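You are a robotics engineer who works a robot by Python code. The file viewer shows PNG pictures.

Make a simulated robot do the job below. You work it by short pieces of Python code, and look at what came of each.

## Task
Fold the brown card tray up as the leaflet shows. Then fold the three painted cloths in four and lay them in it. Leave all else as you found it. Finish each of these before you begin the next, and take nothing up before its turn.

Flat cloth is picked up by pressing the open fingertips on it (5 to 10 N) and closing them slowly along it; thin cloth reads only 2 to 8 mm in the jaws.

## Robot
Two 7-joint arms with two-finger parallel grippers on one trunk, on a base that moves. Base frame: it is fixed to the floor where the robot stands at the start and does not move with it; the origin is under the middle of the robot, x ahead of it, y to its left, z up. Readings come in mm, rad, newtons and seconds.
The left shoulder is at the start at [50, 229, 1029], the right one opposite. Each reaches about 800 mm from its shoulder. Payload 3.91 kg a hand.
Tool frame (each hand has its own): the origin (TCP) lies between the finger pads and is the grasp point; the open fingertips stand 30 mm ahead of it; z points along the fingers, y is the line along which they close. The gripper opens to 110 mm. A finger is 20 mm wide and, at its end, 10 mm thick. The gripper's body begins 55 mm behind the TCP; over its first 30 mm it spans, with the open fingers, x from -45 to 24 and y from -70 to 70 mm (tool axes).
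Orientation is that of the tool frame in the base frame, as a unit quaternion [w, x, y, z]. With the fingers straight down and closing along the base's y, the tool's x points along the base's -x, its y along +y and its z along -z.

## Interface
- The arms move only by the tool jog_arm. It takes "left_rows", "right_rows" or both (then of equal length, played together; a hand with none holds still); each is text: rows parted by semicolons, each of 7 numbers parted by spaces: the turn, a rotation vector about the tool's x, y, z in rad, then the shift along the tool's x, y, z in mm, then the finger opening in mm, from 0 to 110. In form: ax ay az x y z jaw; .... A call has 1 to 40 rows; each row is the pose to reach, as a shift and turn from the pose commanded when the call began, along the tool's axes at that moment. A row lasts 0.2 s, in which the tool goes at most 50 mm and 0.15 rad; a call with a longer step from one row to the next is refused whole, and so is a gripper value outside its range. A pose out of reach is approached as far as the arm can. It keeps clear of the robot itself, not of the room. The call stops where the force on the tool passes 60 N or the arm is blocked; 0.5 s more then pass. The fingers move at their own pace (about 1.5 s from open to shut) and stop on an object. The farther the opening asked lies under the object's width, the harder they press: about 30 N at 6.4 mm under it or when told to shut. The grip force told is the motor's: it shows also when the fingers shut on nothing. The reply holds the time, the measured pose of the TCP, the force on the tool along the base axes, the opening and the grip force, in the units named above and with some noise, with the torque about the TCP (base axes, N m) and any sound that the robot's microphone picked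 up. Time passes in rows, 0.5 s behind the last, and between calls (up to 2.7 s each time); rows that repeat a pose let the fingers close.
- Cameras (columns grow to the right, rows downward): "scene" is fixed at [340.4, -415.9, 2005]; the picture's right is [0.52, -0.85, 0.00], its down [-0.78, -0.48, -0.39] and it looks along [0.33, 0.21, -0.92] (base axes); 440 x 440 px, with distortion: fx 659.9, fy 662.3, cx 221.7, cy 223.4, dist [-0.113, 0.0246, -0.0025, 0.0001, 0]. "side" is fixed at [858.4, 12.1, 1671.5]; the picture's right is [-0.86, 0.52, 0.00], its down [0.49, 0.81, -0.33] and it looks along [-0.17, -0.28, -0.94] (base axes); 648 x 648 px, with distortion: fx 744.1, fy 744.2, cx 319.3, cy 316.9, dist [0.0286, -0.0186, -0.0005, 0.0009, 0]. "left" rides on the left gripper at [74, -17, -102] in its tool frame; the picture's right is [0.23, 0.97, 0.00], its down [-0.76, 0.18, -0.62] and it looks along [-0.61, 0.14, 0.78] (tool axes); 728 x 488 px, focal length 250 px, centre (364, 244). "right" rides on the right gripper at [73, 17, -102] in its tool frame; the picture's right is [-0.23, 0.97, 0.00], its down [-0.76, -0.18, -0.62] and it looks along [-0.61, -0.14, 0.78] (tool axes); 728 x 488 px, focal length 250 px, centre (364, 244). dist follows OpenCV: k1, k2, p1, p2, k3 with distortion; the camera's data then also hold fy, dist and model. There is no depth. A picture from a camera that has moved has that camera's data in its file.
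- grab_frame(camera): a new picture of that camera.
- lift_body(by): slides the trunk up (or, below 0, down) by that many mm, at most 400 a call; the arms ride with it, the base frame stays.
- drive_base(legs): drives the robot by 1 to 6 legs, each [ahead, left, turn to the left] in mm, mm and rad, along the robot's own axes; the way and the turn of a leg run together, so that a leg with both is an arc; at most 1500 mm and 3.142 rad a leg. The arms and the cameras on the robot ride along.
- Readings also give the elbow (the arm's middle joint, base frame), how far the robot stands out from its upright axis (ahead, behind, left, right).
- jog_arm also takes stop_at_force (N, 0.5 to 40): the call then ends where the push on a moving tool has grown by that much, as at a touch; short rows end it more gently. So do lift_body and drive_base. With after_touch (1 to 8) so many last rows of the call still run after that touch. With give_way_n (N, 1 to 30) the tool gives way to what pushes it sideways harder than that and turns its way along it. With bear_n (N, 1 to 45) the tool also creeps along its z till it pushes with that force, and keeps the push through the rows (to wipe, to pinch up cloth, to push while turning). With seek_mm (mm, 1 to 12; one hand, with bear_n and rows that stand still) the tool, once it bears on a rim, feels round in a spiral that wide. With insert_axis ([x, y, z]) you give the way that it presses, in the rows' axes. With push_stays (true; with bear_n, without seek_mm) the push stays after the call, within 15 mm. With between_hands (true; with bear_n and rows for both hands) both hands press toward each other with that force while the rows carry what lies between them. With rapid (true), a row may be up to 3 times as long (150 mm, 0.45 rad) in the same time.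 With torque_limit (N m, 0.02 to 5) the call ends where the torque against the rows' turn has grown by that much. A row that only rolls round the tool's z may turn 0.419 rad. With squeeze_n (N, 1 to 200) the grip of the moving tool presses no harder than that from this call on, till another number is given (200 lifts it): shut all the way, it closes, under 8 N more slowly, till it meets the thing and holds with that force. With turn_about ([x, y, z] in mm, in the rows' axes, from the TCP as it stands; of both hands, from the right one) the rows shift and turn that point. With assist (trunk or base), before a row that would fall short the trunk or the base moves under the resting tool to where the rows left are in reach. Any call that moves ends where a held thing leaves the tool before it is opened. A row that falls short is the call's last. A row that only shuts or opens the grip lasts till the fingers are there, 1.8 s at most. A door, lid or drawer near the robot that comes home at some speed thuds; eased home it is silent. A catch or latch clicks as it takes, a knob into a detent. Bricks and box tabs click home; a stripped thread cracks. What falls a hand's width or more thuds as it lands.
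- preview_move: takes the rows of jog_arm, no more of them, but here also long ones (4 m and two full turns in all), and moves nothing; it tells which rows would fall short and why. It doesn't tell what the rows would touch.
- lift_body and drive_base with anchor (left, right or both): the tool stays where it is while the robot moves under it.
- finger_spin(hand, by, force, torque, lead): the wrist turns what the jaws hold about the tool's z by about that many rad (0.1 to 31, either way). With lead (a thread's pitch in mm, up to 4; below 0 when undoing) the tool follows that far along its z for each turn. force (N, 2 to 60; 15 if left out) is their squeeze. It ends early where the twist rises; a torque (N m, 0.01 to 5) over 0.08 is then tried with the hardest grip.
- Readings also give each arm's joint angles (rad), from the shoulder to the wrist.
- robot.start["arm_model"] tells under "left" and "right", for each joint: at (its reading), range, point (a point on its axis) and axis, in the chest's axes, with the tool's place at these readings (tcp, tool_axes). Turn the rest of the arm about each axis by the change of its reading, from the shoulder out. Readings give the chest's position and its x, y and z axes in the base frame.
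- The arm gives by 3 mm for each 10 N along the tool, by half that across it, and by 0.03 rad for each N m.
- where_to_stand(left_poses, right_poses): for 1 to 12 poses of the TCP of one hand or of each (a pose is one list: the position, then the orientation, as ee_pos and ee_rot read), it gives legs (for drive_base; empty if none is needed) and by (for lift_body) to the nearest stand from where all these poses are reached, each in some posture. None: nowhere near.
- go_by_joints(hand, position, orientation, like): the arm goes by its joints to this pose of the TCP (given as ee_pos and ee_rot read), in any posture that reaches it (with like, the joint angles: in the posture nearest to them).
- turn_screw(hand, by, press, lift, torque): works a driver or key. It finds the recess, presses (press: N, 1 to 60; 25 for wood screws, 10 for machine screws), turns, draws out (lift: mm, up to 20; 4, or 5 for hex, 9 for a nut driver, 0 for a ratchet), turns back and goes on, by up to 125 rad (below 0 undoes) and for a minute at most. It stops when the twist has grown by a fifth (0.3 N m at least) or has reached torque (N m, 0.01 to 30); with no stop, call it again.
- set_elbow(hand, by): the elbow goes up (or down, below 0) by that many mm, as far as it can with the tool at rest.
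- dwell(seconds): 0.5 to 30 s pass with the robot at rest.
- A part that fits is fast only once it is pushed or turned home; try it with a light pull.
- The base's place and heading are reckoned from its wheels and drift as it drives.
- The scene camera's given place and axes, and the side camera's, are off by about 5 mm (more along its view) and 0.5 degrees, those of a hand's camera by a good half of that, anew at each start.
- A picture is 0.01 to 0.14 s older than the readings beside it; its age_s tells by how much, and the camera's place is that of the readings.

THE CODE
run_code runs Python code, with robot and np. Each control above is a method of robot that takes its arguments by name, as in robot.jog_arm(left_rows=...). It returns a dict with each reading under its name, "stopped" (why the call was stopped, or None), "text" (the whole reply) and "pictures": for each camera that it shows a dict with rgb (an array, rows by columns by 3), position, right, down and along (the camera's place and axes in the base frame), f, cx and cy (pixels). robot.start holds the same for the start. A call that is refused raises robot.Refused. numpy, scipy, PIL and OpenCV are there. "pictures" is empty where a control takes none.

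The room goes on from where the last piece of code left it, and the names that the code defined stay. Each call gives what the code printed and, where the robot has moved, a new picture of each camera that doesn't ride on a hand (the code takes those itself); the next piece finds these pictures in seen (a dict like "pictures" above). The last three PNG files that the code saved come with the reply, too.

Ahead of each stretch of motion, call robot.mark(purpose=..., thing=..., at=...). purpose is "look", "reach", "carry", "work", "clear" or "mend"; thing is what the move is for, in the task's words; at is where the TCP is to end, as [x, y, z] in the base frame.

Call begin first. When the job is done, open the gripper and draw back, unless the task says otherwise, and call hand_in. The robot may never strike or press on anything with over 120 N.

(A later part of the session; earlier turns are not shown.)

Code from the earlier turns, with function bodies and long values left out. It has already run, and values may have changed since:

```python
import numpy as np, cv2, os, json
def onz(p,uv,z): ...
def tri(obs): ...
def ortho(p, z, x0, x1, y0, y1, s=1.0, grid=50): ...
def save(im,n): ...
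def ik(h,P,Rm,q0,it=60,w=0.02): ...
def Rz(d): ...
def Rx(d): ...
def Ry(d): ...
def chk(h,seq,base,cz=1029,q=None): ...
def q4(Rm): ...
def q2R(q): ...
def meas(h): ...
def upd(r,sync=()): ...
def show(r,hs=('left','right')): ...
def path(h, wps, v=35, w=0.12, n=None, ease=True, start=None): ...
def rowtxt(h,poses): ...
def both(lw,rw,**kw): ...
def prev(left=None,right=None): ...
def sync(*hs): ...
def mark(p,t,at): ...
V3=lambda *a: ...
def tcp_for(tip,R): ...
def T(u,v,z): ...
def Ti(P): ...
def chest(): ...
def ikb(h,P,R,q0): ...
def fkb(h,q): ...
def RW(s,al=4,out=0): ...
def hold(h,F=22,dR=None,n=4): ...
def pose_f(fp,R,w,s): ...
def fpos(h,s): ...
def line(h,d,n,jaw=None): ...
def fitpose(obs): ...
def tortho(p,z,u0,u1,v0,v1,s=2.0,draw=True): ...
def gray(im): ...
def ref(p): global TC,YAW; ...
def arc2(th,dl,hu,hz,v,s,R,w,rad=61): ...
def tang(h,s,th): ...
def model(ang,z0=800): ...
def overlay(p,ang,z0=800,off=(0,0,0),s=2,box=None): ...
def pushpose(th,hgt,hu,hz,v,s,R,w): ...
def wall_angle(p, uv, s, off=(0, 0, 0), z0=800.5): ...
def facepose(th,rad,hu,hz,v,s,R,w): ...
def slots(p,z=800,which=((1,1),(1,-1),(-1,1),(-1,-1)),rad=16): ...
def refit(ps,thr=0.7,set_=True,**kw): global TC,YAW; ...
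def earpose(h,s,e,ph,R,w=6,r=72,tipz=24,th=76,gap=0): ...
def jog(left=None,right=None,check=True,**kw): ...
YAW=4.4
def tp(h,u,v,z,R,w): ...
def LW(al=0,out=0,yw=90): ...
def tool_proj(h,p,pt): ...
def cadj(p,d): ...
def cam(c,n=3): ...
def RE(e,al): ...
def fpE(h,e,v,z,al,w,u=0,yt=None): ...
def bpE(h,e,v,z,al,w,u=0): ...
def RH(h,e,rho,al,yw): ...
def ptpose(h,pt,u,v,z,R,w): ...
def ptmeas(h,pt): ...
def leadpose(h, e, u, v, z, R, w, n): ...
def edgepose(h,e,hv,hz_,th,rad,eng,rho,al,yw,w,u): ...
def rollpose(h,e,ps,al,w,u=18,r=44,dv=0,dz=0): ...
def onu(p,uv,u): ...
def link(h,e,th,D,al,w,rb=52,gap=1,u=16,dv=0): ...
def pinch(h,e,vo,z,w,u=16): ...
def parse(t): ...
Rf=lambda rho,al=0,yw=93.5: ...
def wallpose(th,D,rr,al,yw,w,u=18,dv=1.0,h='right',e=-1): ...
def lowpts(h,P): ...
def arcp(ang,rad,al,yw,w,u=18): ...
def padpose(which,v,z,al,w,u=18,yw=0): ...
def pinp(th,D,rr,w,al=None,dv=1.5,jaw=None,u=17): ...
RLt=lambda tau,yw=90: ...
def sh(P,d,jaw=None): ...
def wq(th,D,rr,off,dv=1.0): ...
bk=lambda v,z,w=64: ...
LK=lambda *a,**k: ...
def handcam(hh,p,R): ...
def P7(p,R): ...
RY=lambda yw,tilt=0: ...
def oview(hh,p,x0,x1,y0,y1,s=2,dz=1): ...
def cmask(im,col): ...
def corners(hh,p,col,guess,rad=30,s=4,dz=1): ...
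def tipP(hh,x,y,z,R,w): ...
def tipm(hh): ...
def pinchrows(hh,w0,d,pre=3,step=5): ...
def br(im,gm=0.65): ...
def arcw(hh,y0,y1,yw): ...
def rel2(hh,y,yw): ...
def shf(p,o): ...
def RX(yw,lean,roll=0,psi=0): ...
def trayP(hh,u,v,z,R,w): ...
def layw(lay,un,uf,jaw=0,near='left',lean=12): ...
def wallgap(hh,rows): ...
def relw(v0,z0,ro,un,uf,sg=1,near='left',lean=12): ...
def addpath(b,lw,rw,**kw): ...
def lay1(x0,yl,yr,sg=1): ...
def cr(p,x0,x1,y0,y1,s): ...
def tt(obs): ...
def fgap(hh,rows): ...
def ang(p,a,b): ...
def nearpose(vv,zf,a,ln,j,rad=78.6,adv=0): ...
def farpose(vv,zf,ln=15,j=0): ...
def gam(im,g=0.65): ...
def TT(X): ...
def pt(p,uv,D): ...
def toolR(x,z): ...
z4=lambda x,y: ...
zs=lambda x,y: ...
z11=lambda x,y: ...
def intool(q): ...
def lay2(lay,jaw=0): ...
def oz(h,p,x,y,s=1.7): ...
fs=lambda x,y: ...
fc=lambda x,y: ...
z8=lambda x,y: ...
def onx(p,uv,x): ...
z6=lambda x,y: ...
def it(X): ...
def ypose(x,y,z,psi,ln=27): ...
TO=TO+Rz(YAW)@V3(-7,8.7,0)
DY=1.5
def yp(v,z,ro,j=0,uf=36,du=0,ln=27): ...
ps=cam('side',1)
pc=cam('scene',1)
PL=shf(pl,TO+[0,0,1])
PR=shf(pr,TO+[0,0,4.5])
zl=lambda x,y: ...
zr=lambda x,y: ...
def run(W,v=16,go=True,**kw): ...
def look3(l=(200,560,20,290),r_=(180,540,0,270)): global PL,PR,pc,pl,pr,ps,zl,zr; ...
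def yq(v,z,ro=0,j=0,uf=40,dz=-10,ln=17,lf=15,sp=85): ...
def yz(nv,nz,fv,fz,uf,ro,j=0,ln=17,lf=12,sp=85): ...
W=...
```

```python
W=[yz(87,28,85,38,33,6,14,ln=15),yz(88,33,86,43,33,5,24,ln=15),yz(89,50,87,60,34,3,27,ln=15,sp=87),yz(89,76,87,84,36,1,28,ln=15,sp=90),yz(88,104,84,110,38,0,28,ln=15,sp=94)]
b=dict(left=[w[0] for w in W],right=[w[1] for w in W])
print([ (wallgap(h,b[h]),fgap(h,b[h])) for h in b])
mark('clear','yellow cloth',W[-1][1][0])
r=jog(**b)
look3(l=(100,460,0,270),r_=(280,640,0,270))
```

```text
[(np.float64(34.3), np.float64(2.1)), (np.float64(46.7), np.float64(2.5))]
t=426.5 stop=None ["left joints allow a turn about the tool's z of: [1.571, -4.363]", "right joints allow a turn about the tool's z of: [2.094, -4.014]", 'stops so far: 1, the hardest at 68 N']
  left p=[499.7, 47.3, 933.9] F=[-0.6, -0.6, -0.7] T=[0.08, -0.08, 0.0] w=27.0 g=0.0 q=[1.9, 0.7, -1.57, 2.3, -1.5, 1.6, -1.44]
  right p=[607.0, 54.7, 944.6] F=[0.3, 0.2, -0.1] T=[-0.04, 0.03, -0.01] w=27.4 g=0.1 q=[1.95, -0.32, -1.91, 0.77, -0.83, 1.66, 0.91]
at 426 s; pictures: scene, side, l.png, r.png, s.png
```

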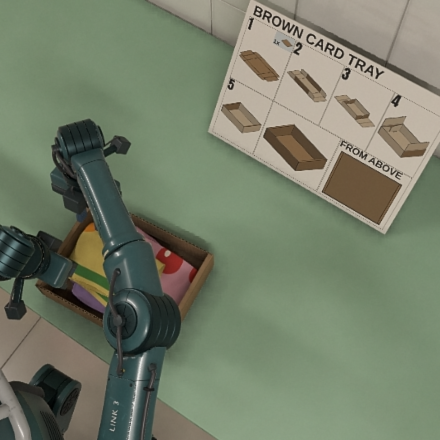

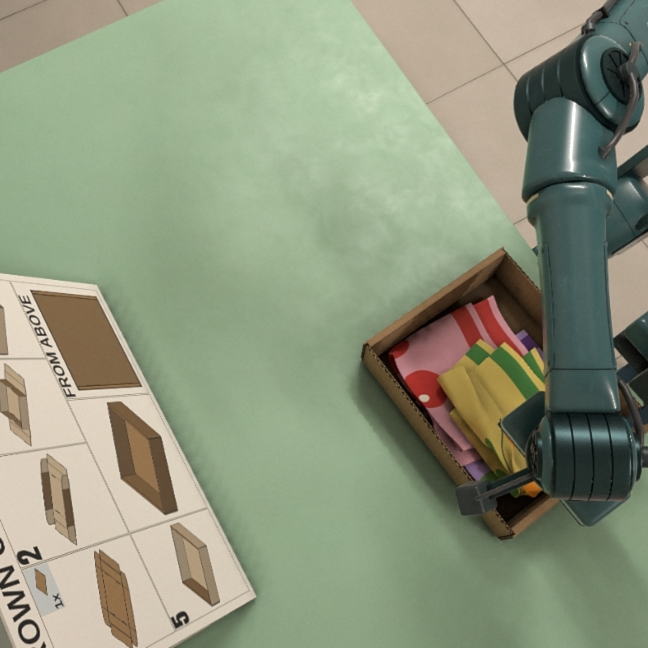

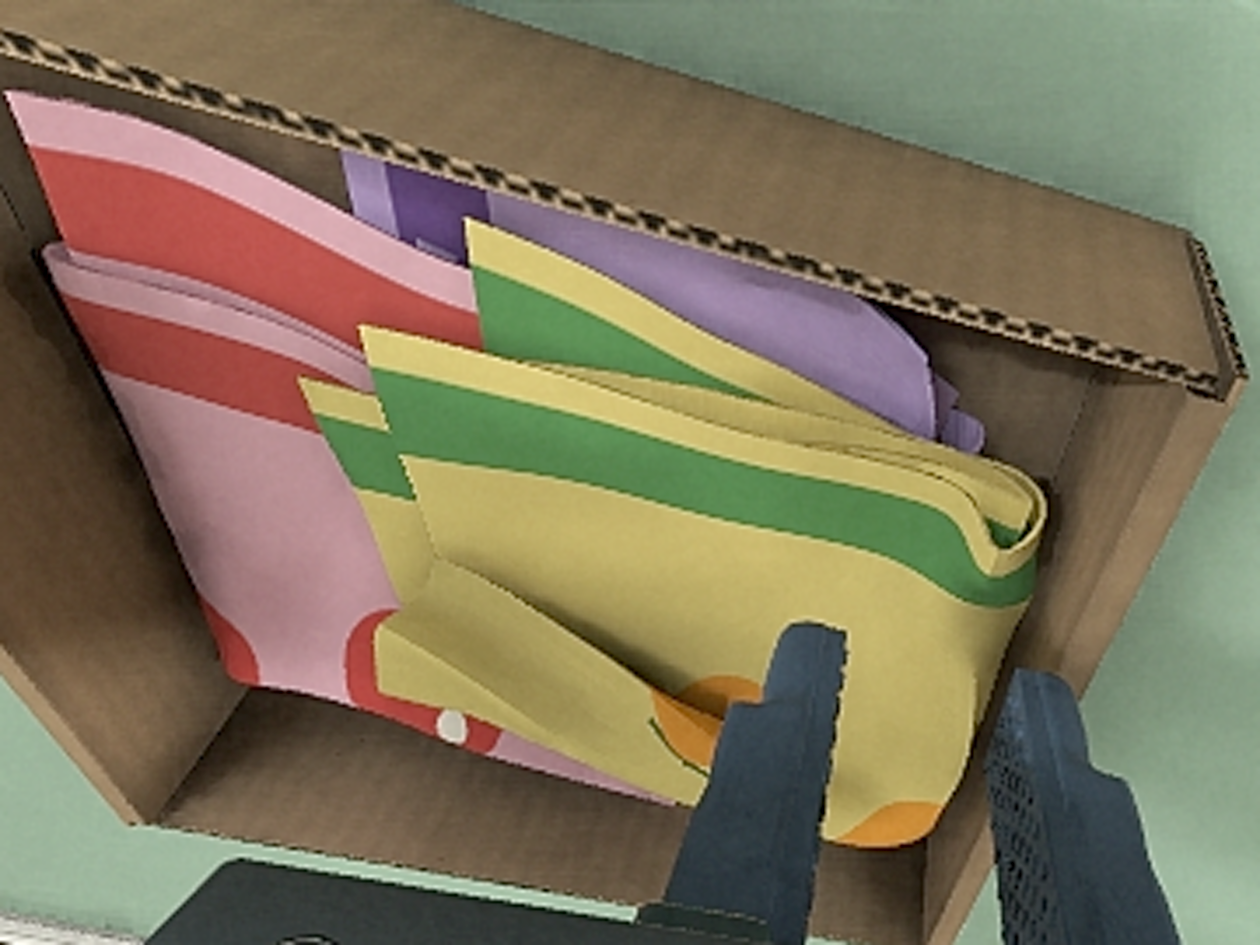

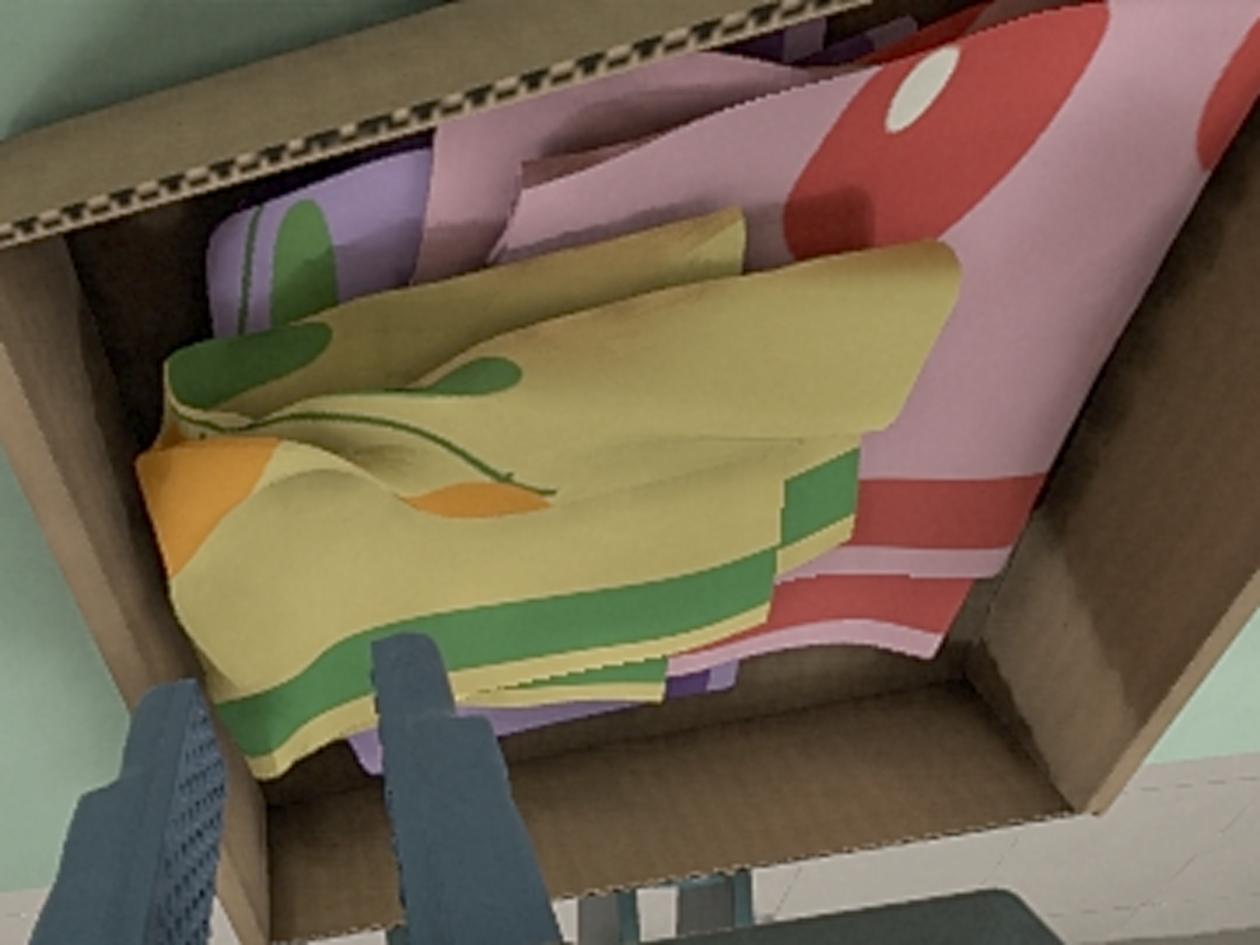

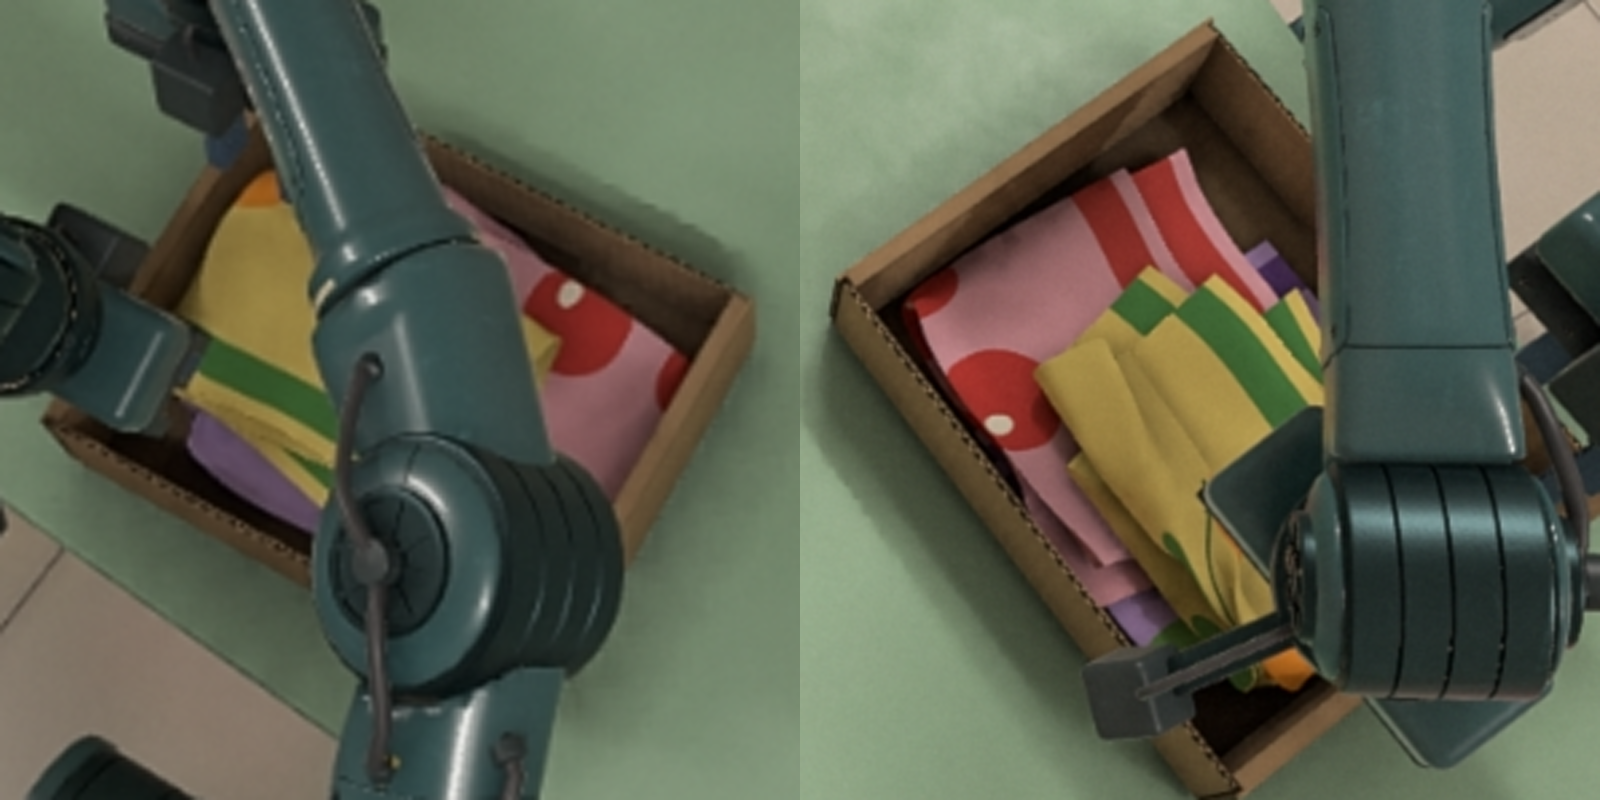

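```python
pl=cam('left',3);pr=cam('right',3);ps=cam('side',3);PL=shf(pl,TO+[0,0,1]);PR=shf(pr,TO+[0,0,4.5])
for nm,o in(('stem end',[(PL,zl(650,718)),(PR,zr(555,493))]),('stem end s',[(ps,fs(1203,483)),(PR,zr(555,493))]),('orange tip',[(PL,zl(652,688)),(PR,zr(551,506))]),
 ('flap corner',[(PL,zl(437,557)),(ps,fs(1103,338))]),('flap corner R',[(PL,zl(437,557)),(PR,zr(882,430))]),('roll end',[(PL,zl(376,630)),(PR,zr(960,270))]),('roll end s',[(ps,fs(1035,372)),(PR,zr(950,245))]),
 ('A-',[(PL,zl(359,325)),(PR,zr(766,622))]),('B-',[(PL,zl(300,377)),(PR,zr(850,540))]),('A+',[(PL,zl(466,217)),(PR,zr(663,701))]),('A- s1',[(PL,zl(402,455)),(PR,zr(777,548))]),('bottom tip',[(ps,fs(1068,465)),(PR,zr(738,208))]),('loop',[(PL,zl(1000,548)),(PR,zr(265,778))]),('leaf end',[(ps,fs(1166,535)),(PR,zr(521,373))]),('orange corner',[(ps,fs(1298,690)),(PR,zr(137,458))])):
    print(nm,tt(o))
save(gam(cr(pl,190,340,130,250,8),0.9),'l.png');save(gam(cr(pr,380,570,50,170,7),0.8),'r.png');save(gam(cr(ps,425,535,335,480,8),0.8),'s.png')
```

```text
stem end (array([26.7, 26.5, 43.7]), [0.8, 0.8])
stem end s (array([30.5, 27.3, 50.2]), [0.0, 0.0])
orange tip (array([20.5, 25.9, 38.3]), [0.8, 0.8])
flap corner (array([ 14.7, -43.5,  11.5]), [5.8, 5.8])
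flap corner R (array([ 13.5, -44.5,  19.6]), [10.0, 10.0])
roll end (array([ 43.2, -59.7,  18.2]), [2.6, 2.6])
roll end s (array([ 51.7, -52.7,  28. ]), [0.4, 0.4])
A- (array([-45. , -42.8,  13.6]), [1.0, 1.0])
B- (array([-25.8, -62.5,   8.8]), [1.2, 1.2])
A+ (array([-71.7, -17.6,  11. ]), [1.3, 1.3])
A- s1 (array([-17.6, -38.5,  17.2]), [1.1, 1.1])
bottom tip (array([ 64.3, -12.9,  21.8]), [0.6, 0.6])
loop (array([-47.7, 105.1,  38.7]), [1.2, 1.2])
leaf end (array([57.8, 35.1, 53.9]), [0.1, 0.1])
orange corner (array([ 47. , 114.6,  28.3]), [0.9, 0.9])
at 426 s; pictures: l.png, r.png, s.png
```

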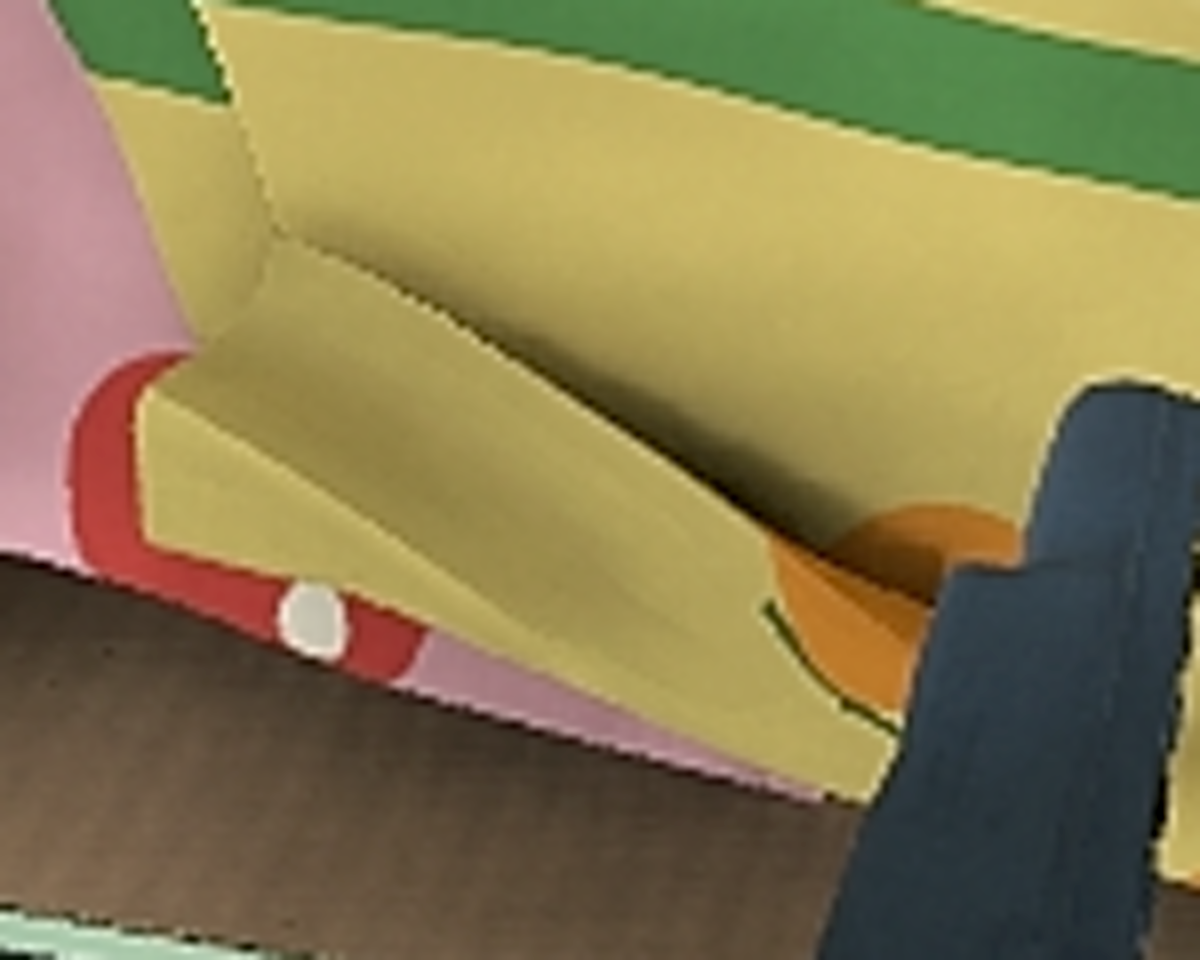

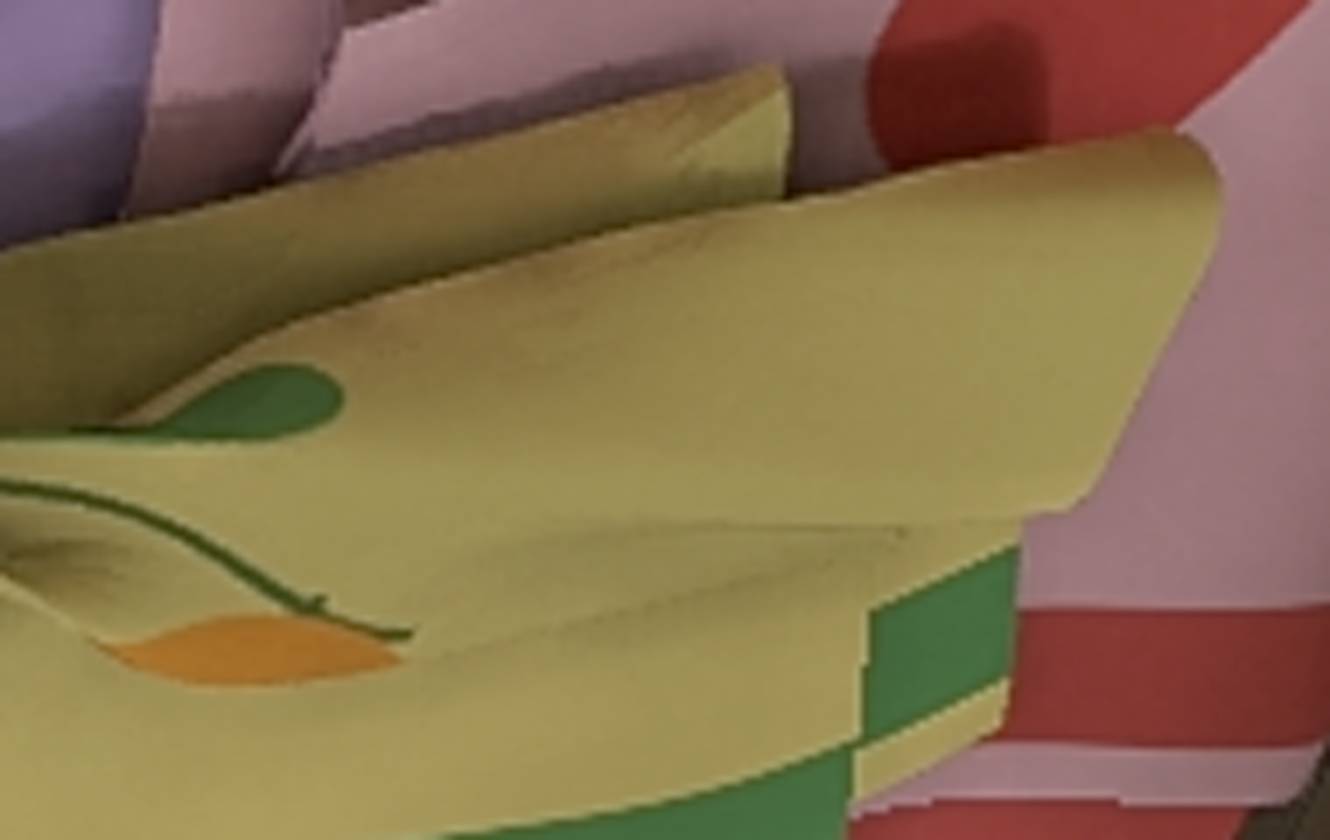

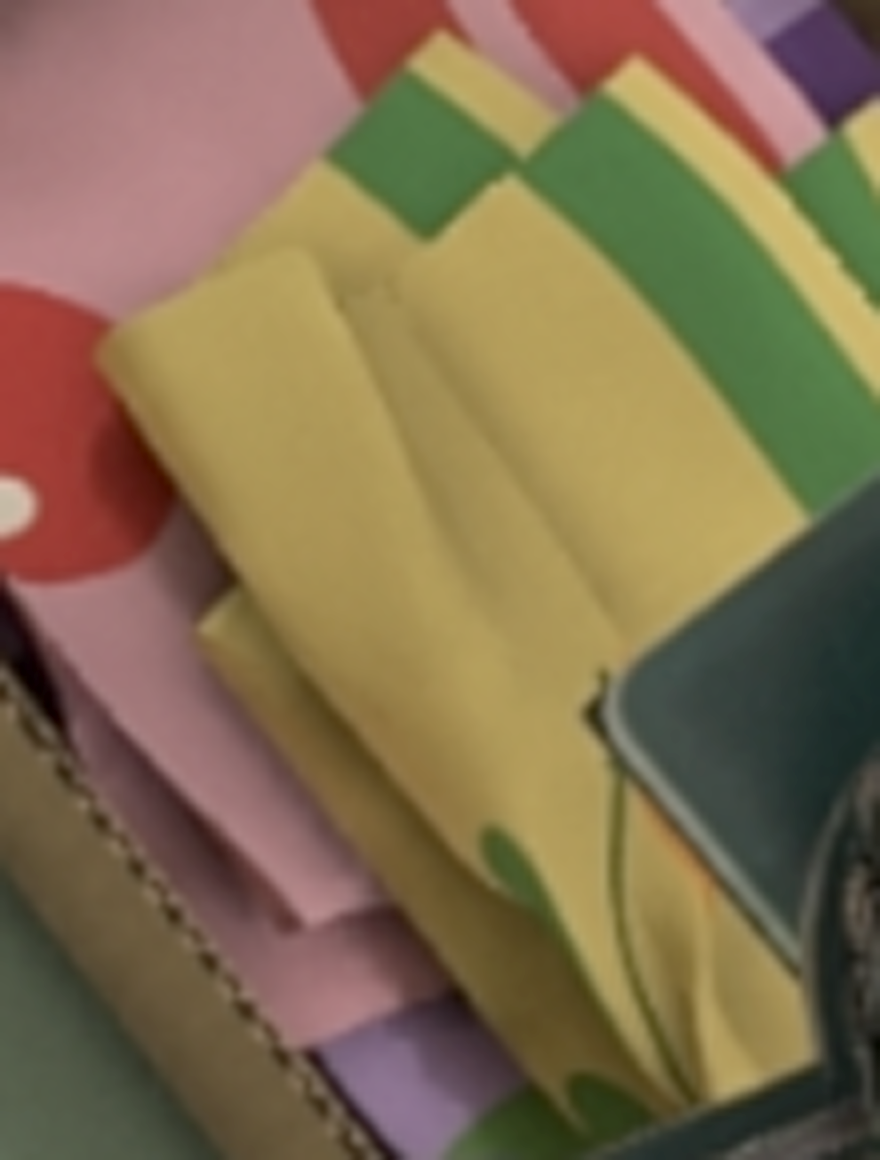

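```python
def curve3(pa,A,pb,B,n=300):
    B=np.array(B,float);t=np.linspace(0,len(B)-1,n);Bi=np.c_[np.interp(t,range(len(B)),B[:,0]),np.interp(t,range(len(B)),B[:,1])]
    out=[]
    for a in A:
        best=min(((tri([(pa,a),(pb,tuple(q))])) for q in Bi),key=lambda x:x[1][0])
        out.append((np.round(TT(best[0]),1).tolist(),best[1][0]))
    return out
l8=lambda x,y:(x/8+190,y/8+130);r7=lambda x,y:(x/7+380,y/7+50);s8=lambda x,y:(x/8+425,y/8+335)
A=[l8(*q) for q in[(285,235),(440,315),(600,425),(765,535),(860,580),(930,605)]]
B=[r7(*q) for q in[(900,535),(800,565),(650,605),(500,640),(405,658),(330,680),(230,685),(130,665),(90,640),(0,570)]]
print('crease',*curve3(PL,A,PR,B),sep='\n  ')
print('K',tt([(PL,l8(150,390)),(PR,r7(1075,510))]),tt([(PL,l8(150,390)),(ps,s8(305,245))]),'roll',tt([(PL,l8(145,540)),(ps,s8(105,350))]),tt([(PR,r7(1215,170)),(ps,s8(105,350))]))
A=[zl(*q) for q in[(402,455),(500,468),(600,490),(700,515),(800,535),(870,548),(950,592),(1020,602)]]
B=[zr(*q) for q in[(777,548),(700,570),(600,590),(500,605),(400,622),(330,645),(280,690),(220,705)]]
print('stripe inner edge',*curve3(PL,A,PR,B),sep='\n  ')
A=[l8(*q) for q in[(150,390),(300,490),(450,595),(600,690)]]
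B=[s8(*q) for q in[(305,245),(350,330),(400,450),(450,560),(500,640),(530,720)]]
print('lower crease',*curve3(PL,A,ps,B),sep='\n  ')
print(np.round(TT(PL['position'])),np.round(TT(PR['position'])))
```

```text
crease
  ([10.4, -33.7, 17.5], 0.0)
  ([12.3, -14.9, 22.9], 0.0)
  ([16.3, 5.1, 30.9], 0.0)
  ([20.8, 26.1, 38.4], 0.0)
  ([22.4, 37.9, 40.9], 0.0)
  ([24.2, 46.2, 40.9], 0.1)
K (array([ 21.5, -45. ,  36.6]), [1.5, 1.5]) (array([ 20.6, -45. ,  36.4]), [1.6, 1.6]) roll (array([ 51.8, -52.1,  32.2]), [0.5, 0.5]) (array([ 52.1, -51.2,  34.1]), [0.5, 0.5])
stripe inner edge
  ([-18.1, -37.3, 17.3], 0.1)
  ([-20.8, -14.5, 16.6], 0.1)
  ([-21.2, 9.0, 16.1], 0.1)
  ([-20.6, 33.2, 15.3], 0.0)
  ([-21.0, 58.5, 13.8], 0.0)
  ([-22.8, 76.5, 14.6], 0.1)
  ([-25.4, 97.8, 28.1], 0.1)
  ([-27.2, 115.2, 27.5], 0.6)
lower crease
  ([20.6, -43.2, 36.6], 0.0)
  ([26.3, -26.1, 41.8], 0.0)
  ([32.9, -8.6, 47.2], 0.1)
  ([38.4, 9.8, 52.5], 0.0)
[-160.   68.  212.] [133.  71. 221.]
at 426 s; pictures: none, as the robot has not moved
```

```python
def hp(hh,u,v,z,R,j):
    q=Rz(DY)@V3(u,v,0) if False else V3(u,v,0);return trayP(hh,q[0],q[1],z,R,j)
RL0=RX(0,2,0,YAW-8)
rw=[hp('right',48,20,150,RX(-178,-12,0,YAW),40),hp('right',30,-150,180,RX(-165,-6,0,YAW),55),hp('right',-30,-270,190,RX(-150,0,0,YAW),60)]
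lw=[hp('left',-60,82,102,RX(0,14,0,YAW),24),hp('left',-40,48,74,RX(0,8,0,YAW-4),22),hp('left',-12,21,32,RL0,22)]
b=both(lw,rw,v=42,w=0.12)
sw=path('left',[hp('left',-2,19.5,24.5,RL0,22),hp('left',10,18,25.5,RL0,22),hp('left',25,16,35,RL0,22),hp('left',45,13,42,RL0,22),hp('left',63,11,39,RL0,22)],v=11,start=b['left'][-1])
print(len(b['left']),len(sw),wallgap('left',b['left']+sw),fgap('left',b['left']+sw))
mark('mend','yellow cloth',sw[-1][0])
r=jog(**b)
pl=cam('left',2);PL=shf(pl,TO+[0,0,1]);ps=cam('side',2)
save(gam(cr(pl,200,560,60,290,3.5),0.8),'l.png');save(np.hstack([cr(cam('scene',2),25,225,180,380,4),cr(ps,350,648,240,538,800/298)]),'s.png')
```

```text
11 9 51.3 27.2
t=429.3 stop=None ["left joints allow a turn about the tool's z of: [1.222, -5.236]", "right joints allow a turn about the tool's z of: [2.967, -3.316]", 'stops so far: 1, the hardest at 68 N']
  left p=[557.2, -13.7, 863.2] F=[-0.9, -0.5, -0.2] T=[0.06, -0.09, -0.01] w=23.0 g=0.1 q=[1.72, 0.47, -1.66, 1.9, -1.5, 1.5, -1.78]
  right p=[561.9, -305.0, 1024.9] F=[0.3, 0.1, 0.0] T=[-0.01, 0.03, -0.02] w=60.7 g=0.0 q=[2.29, 0.87, -1.9, 1.82, -1.07, 1.7, 0.3]
at 429 s; pictures: scene, side, l.png, s.png
```

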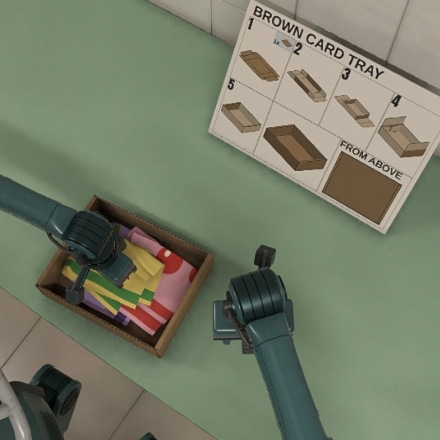

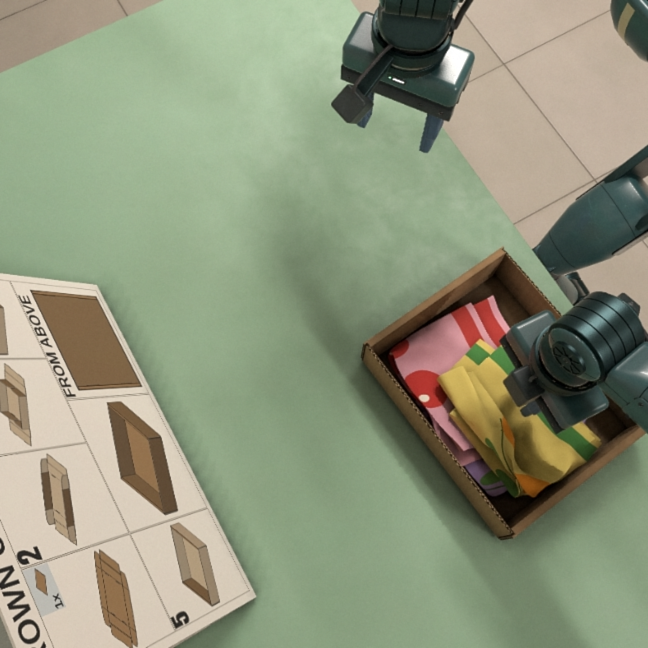

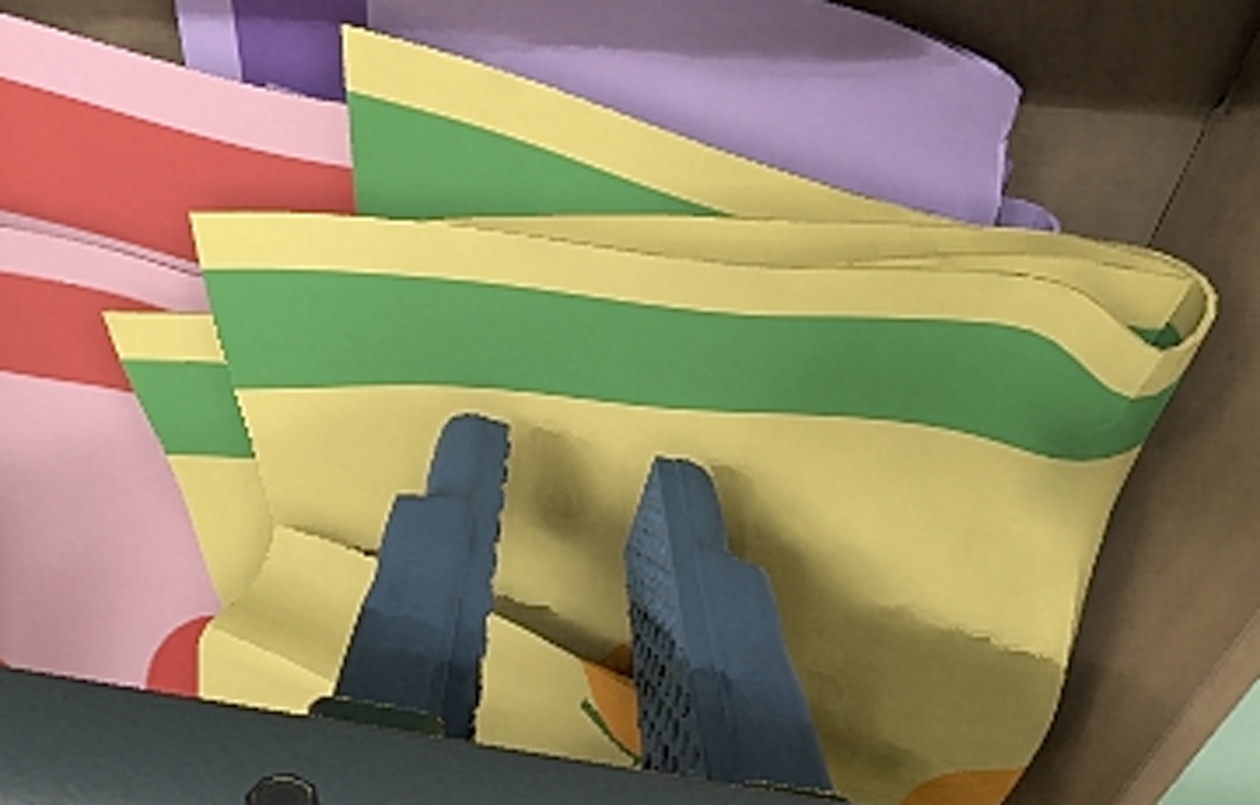

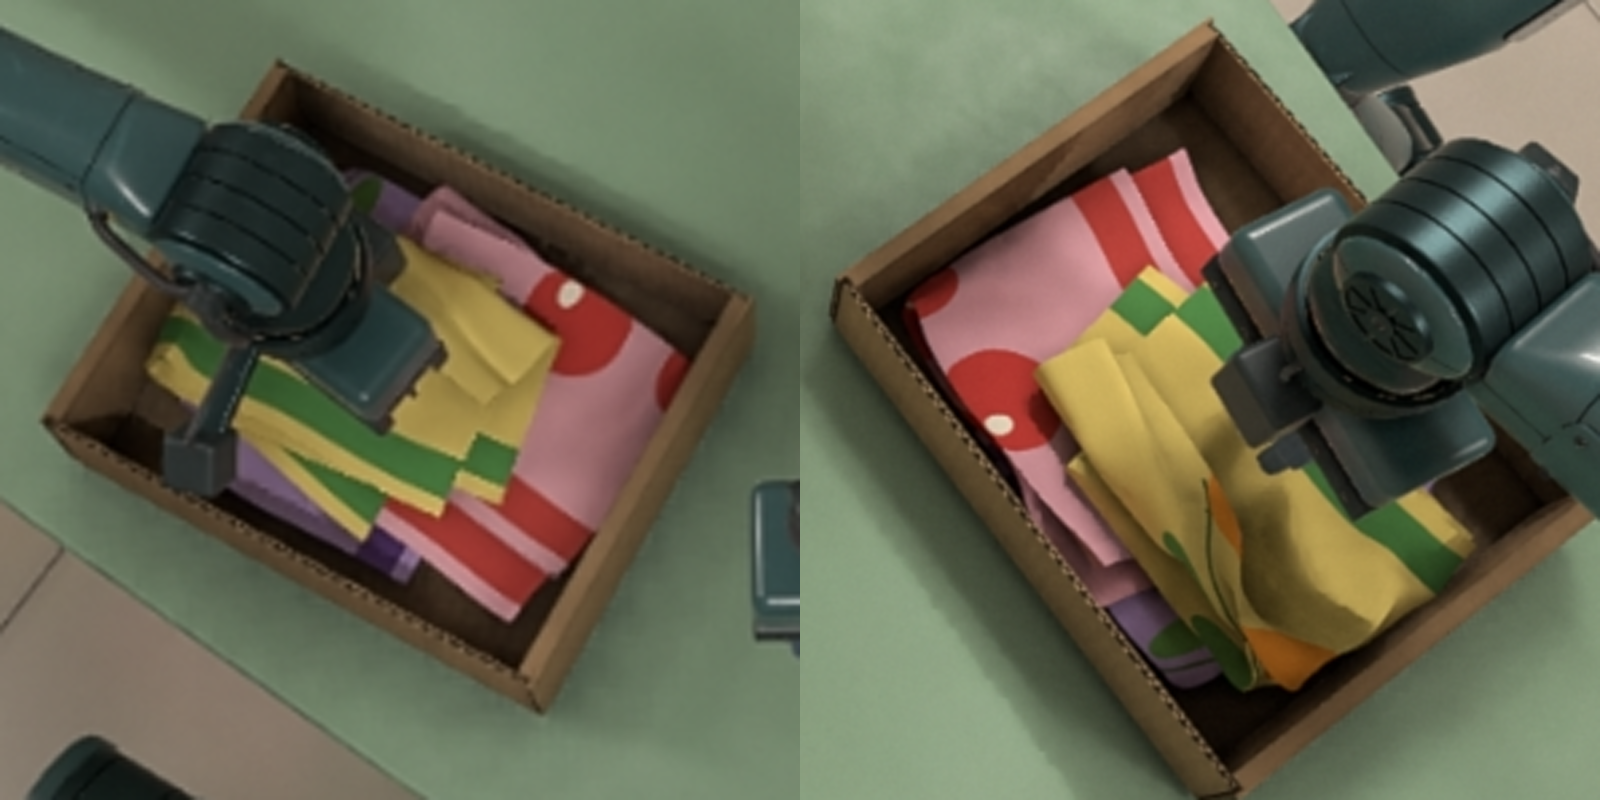

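```python
r=jog(left=sw)
pl=cam('left',2);PL=shf(pl,TO+[0,0,1]);ps=cam('side',2);pc=cam('scene',2)
save(gam(cr(pl,200,560,0,260,3.5),0.8),'l.png');save(np.hstack([cr(pc,25,225,180,380,4),cr(ps,350,648,240,538,800/298)]),'s.png')
```

```text
t=431.4 stop=None ["left joints allow a turn about the tool's z of: [0.873, -5.061]", 'stops so far: 1, the hardest at 68 N']
  left p=[633.1, -17.3, 870.1] F=[-0.8, -0.2, -0.5] T=[0.02, -0.08, -0.01] w=23.0 g=0.0 q=[1.7, 0.38, -1.65, 1.57, -1.49, 1.52, -2.01]
at 431 s; pictures: scene, side, l.png, s.png
```

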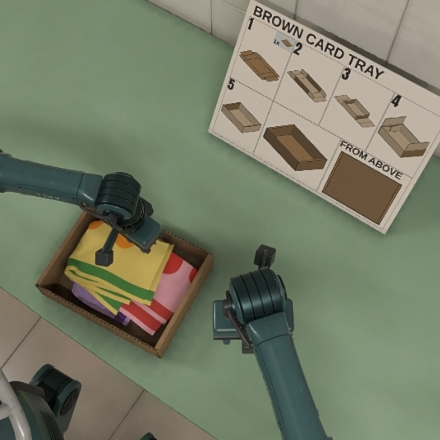

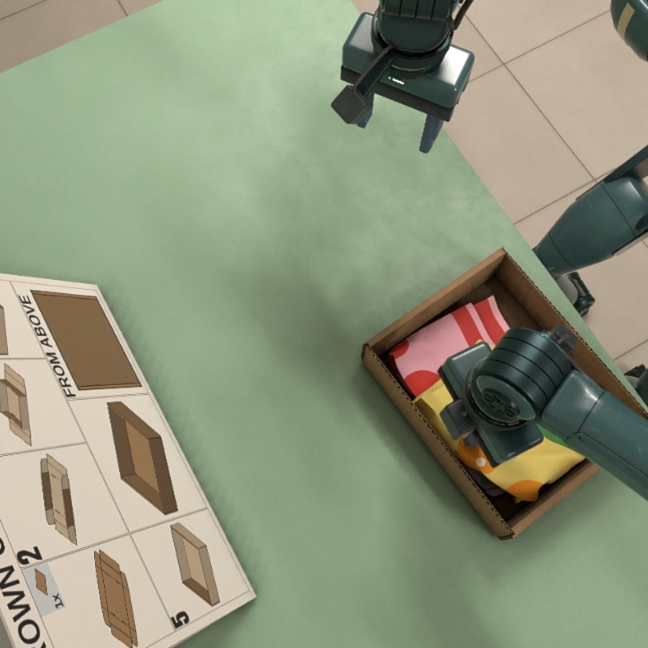

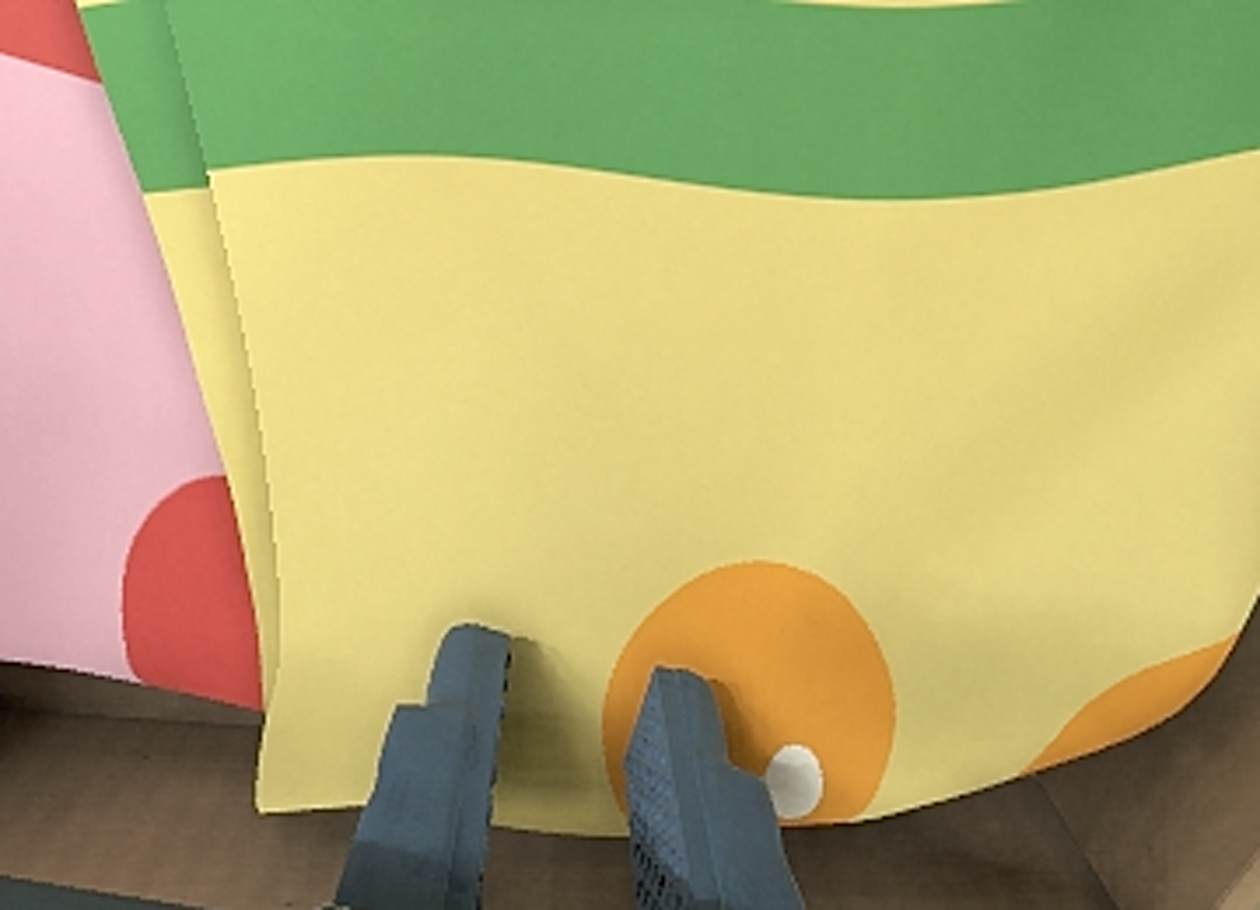

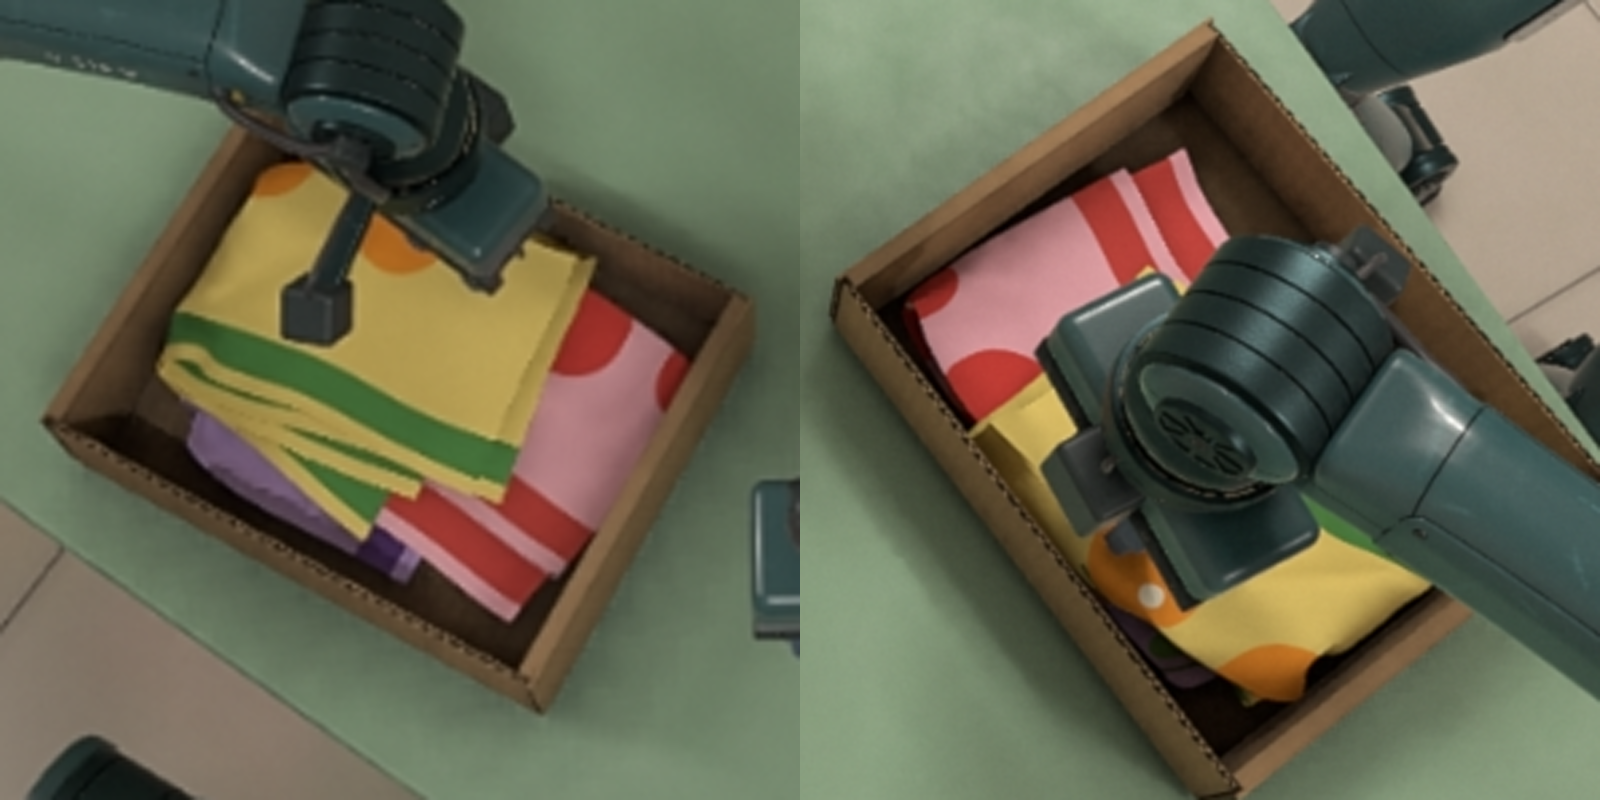

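```python
RL1=RX(62,0,0,YAW)
lw=[hp('left',61,10,62,RX(2,2,0,YAW-6),26),hp('left',40,-25,76,RX(30,0,0,YAW),38),hp('left',14,-68,58,RL1,45)]
rows=path('left',lw,v=30,w=0.13);print(len(rows),wallgap('left',rows),fgap('left',rows))
mark('mend','yellow cloth',hp('left',12,-72,8,RL1,45)[0])
PLo=PL
r=jog(left=rows)
pl=cam('left',3);PL=shf(pl,TO+[0,0,1]);ps=cam('side',3);pc=cam('scene',3)
save(gam(cr(pl,160,600,60,290,3),0.8),'l.png');save(np.hstack([cr(pc,25,225,180,380,4),cr(ps,350,648,240,538,800/298)]),'s.png')
save(gam(ortho(PL,813,440,700,-180,100,4),0.8),'a.png')
```

```text
11 78.0 27.5
t=433.9 stop=None ["left joints allow a turn about the tool's z of: [2.269, -4.189]", 'stops so far: 1, the hardest at 68 N']
  left p=[591.2, -100.0, 888.9] F=[-0.7, -0.2, -0.2] T=[0.03, -0.08, -0.01] w=44.5 g=0.0 q=[1.77, 0.16, -1.67, 1.52, -1.37, 1.52, -0.63]
at 434 s; pictures: scene, side, l.png, s.png, a.png
```

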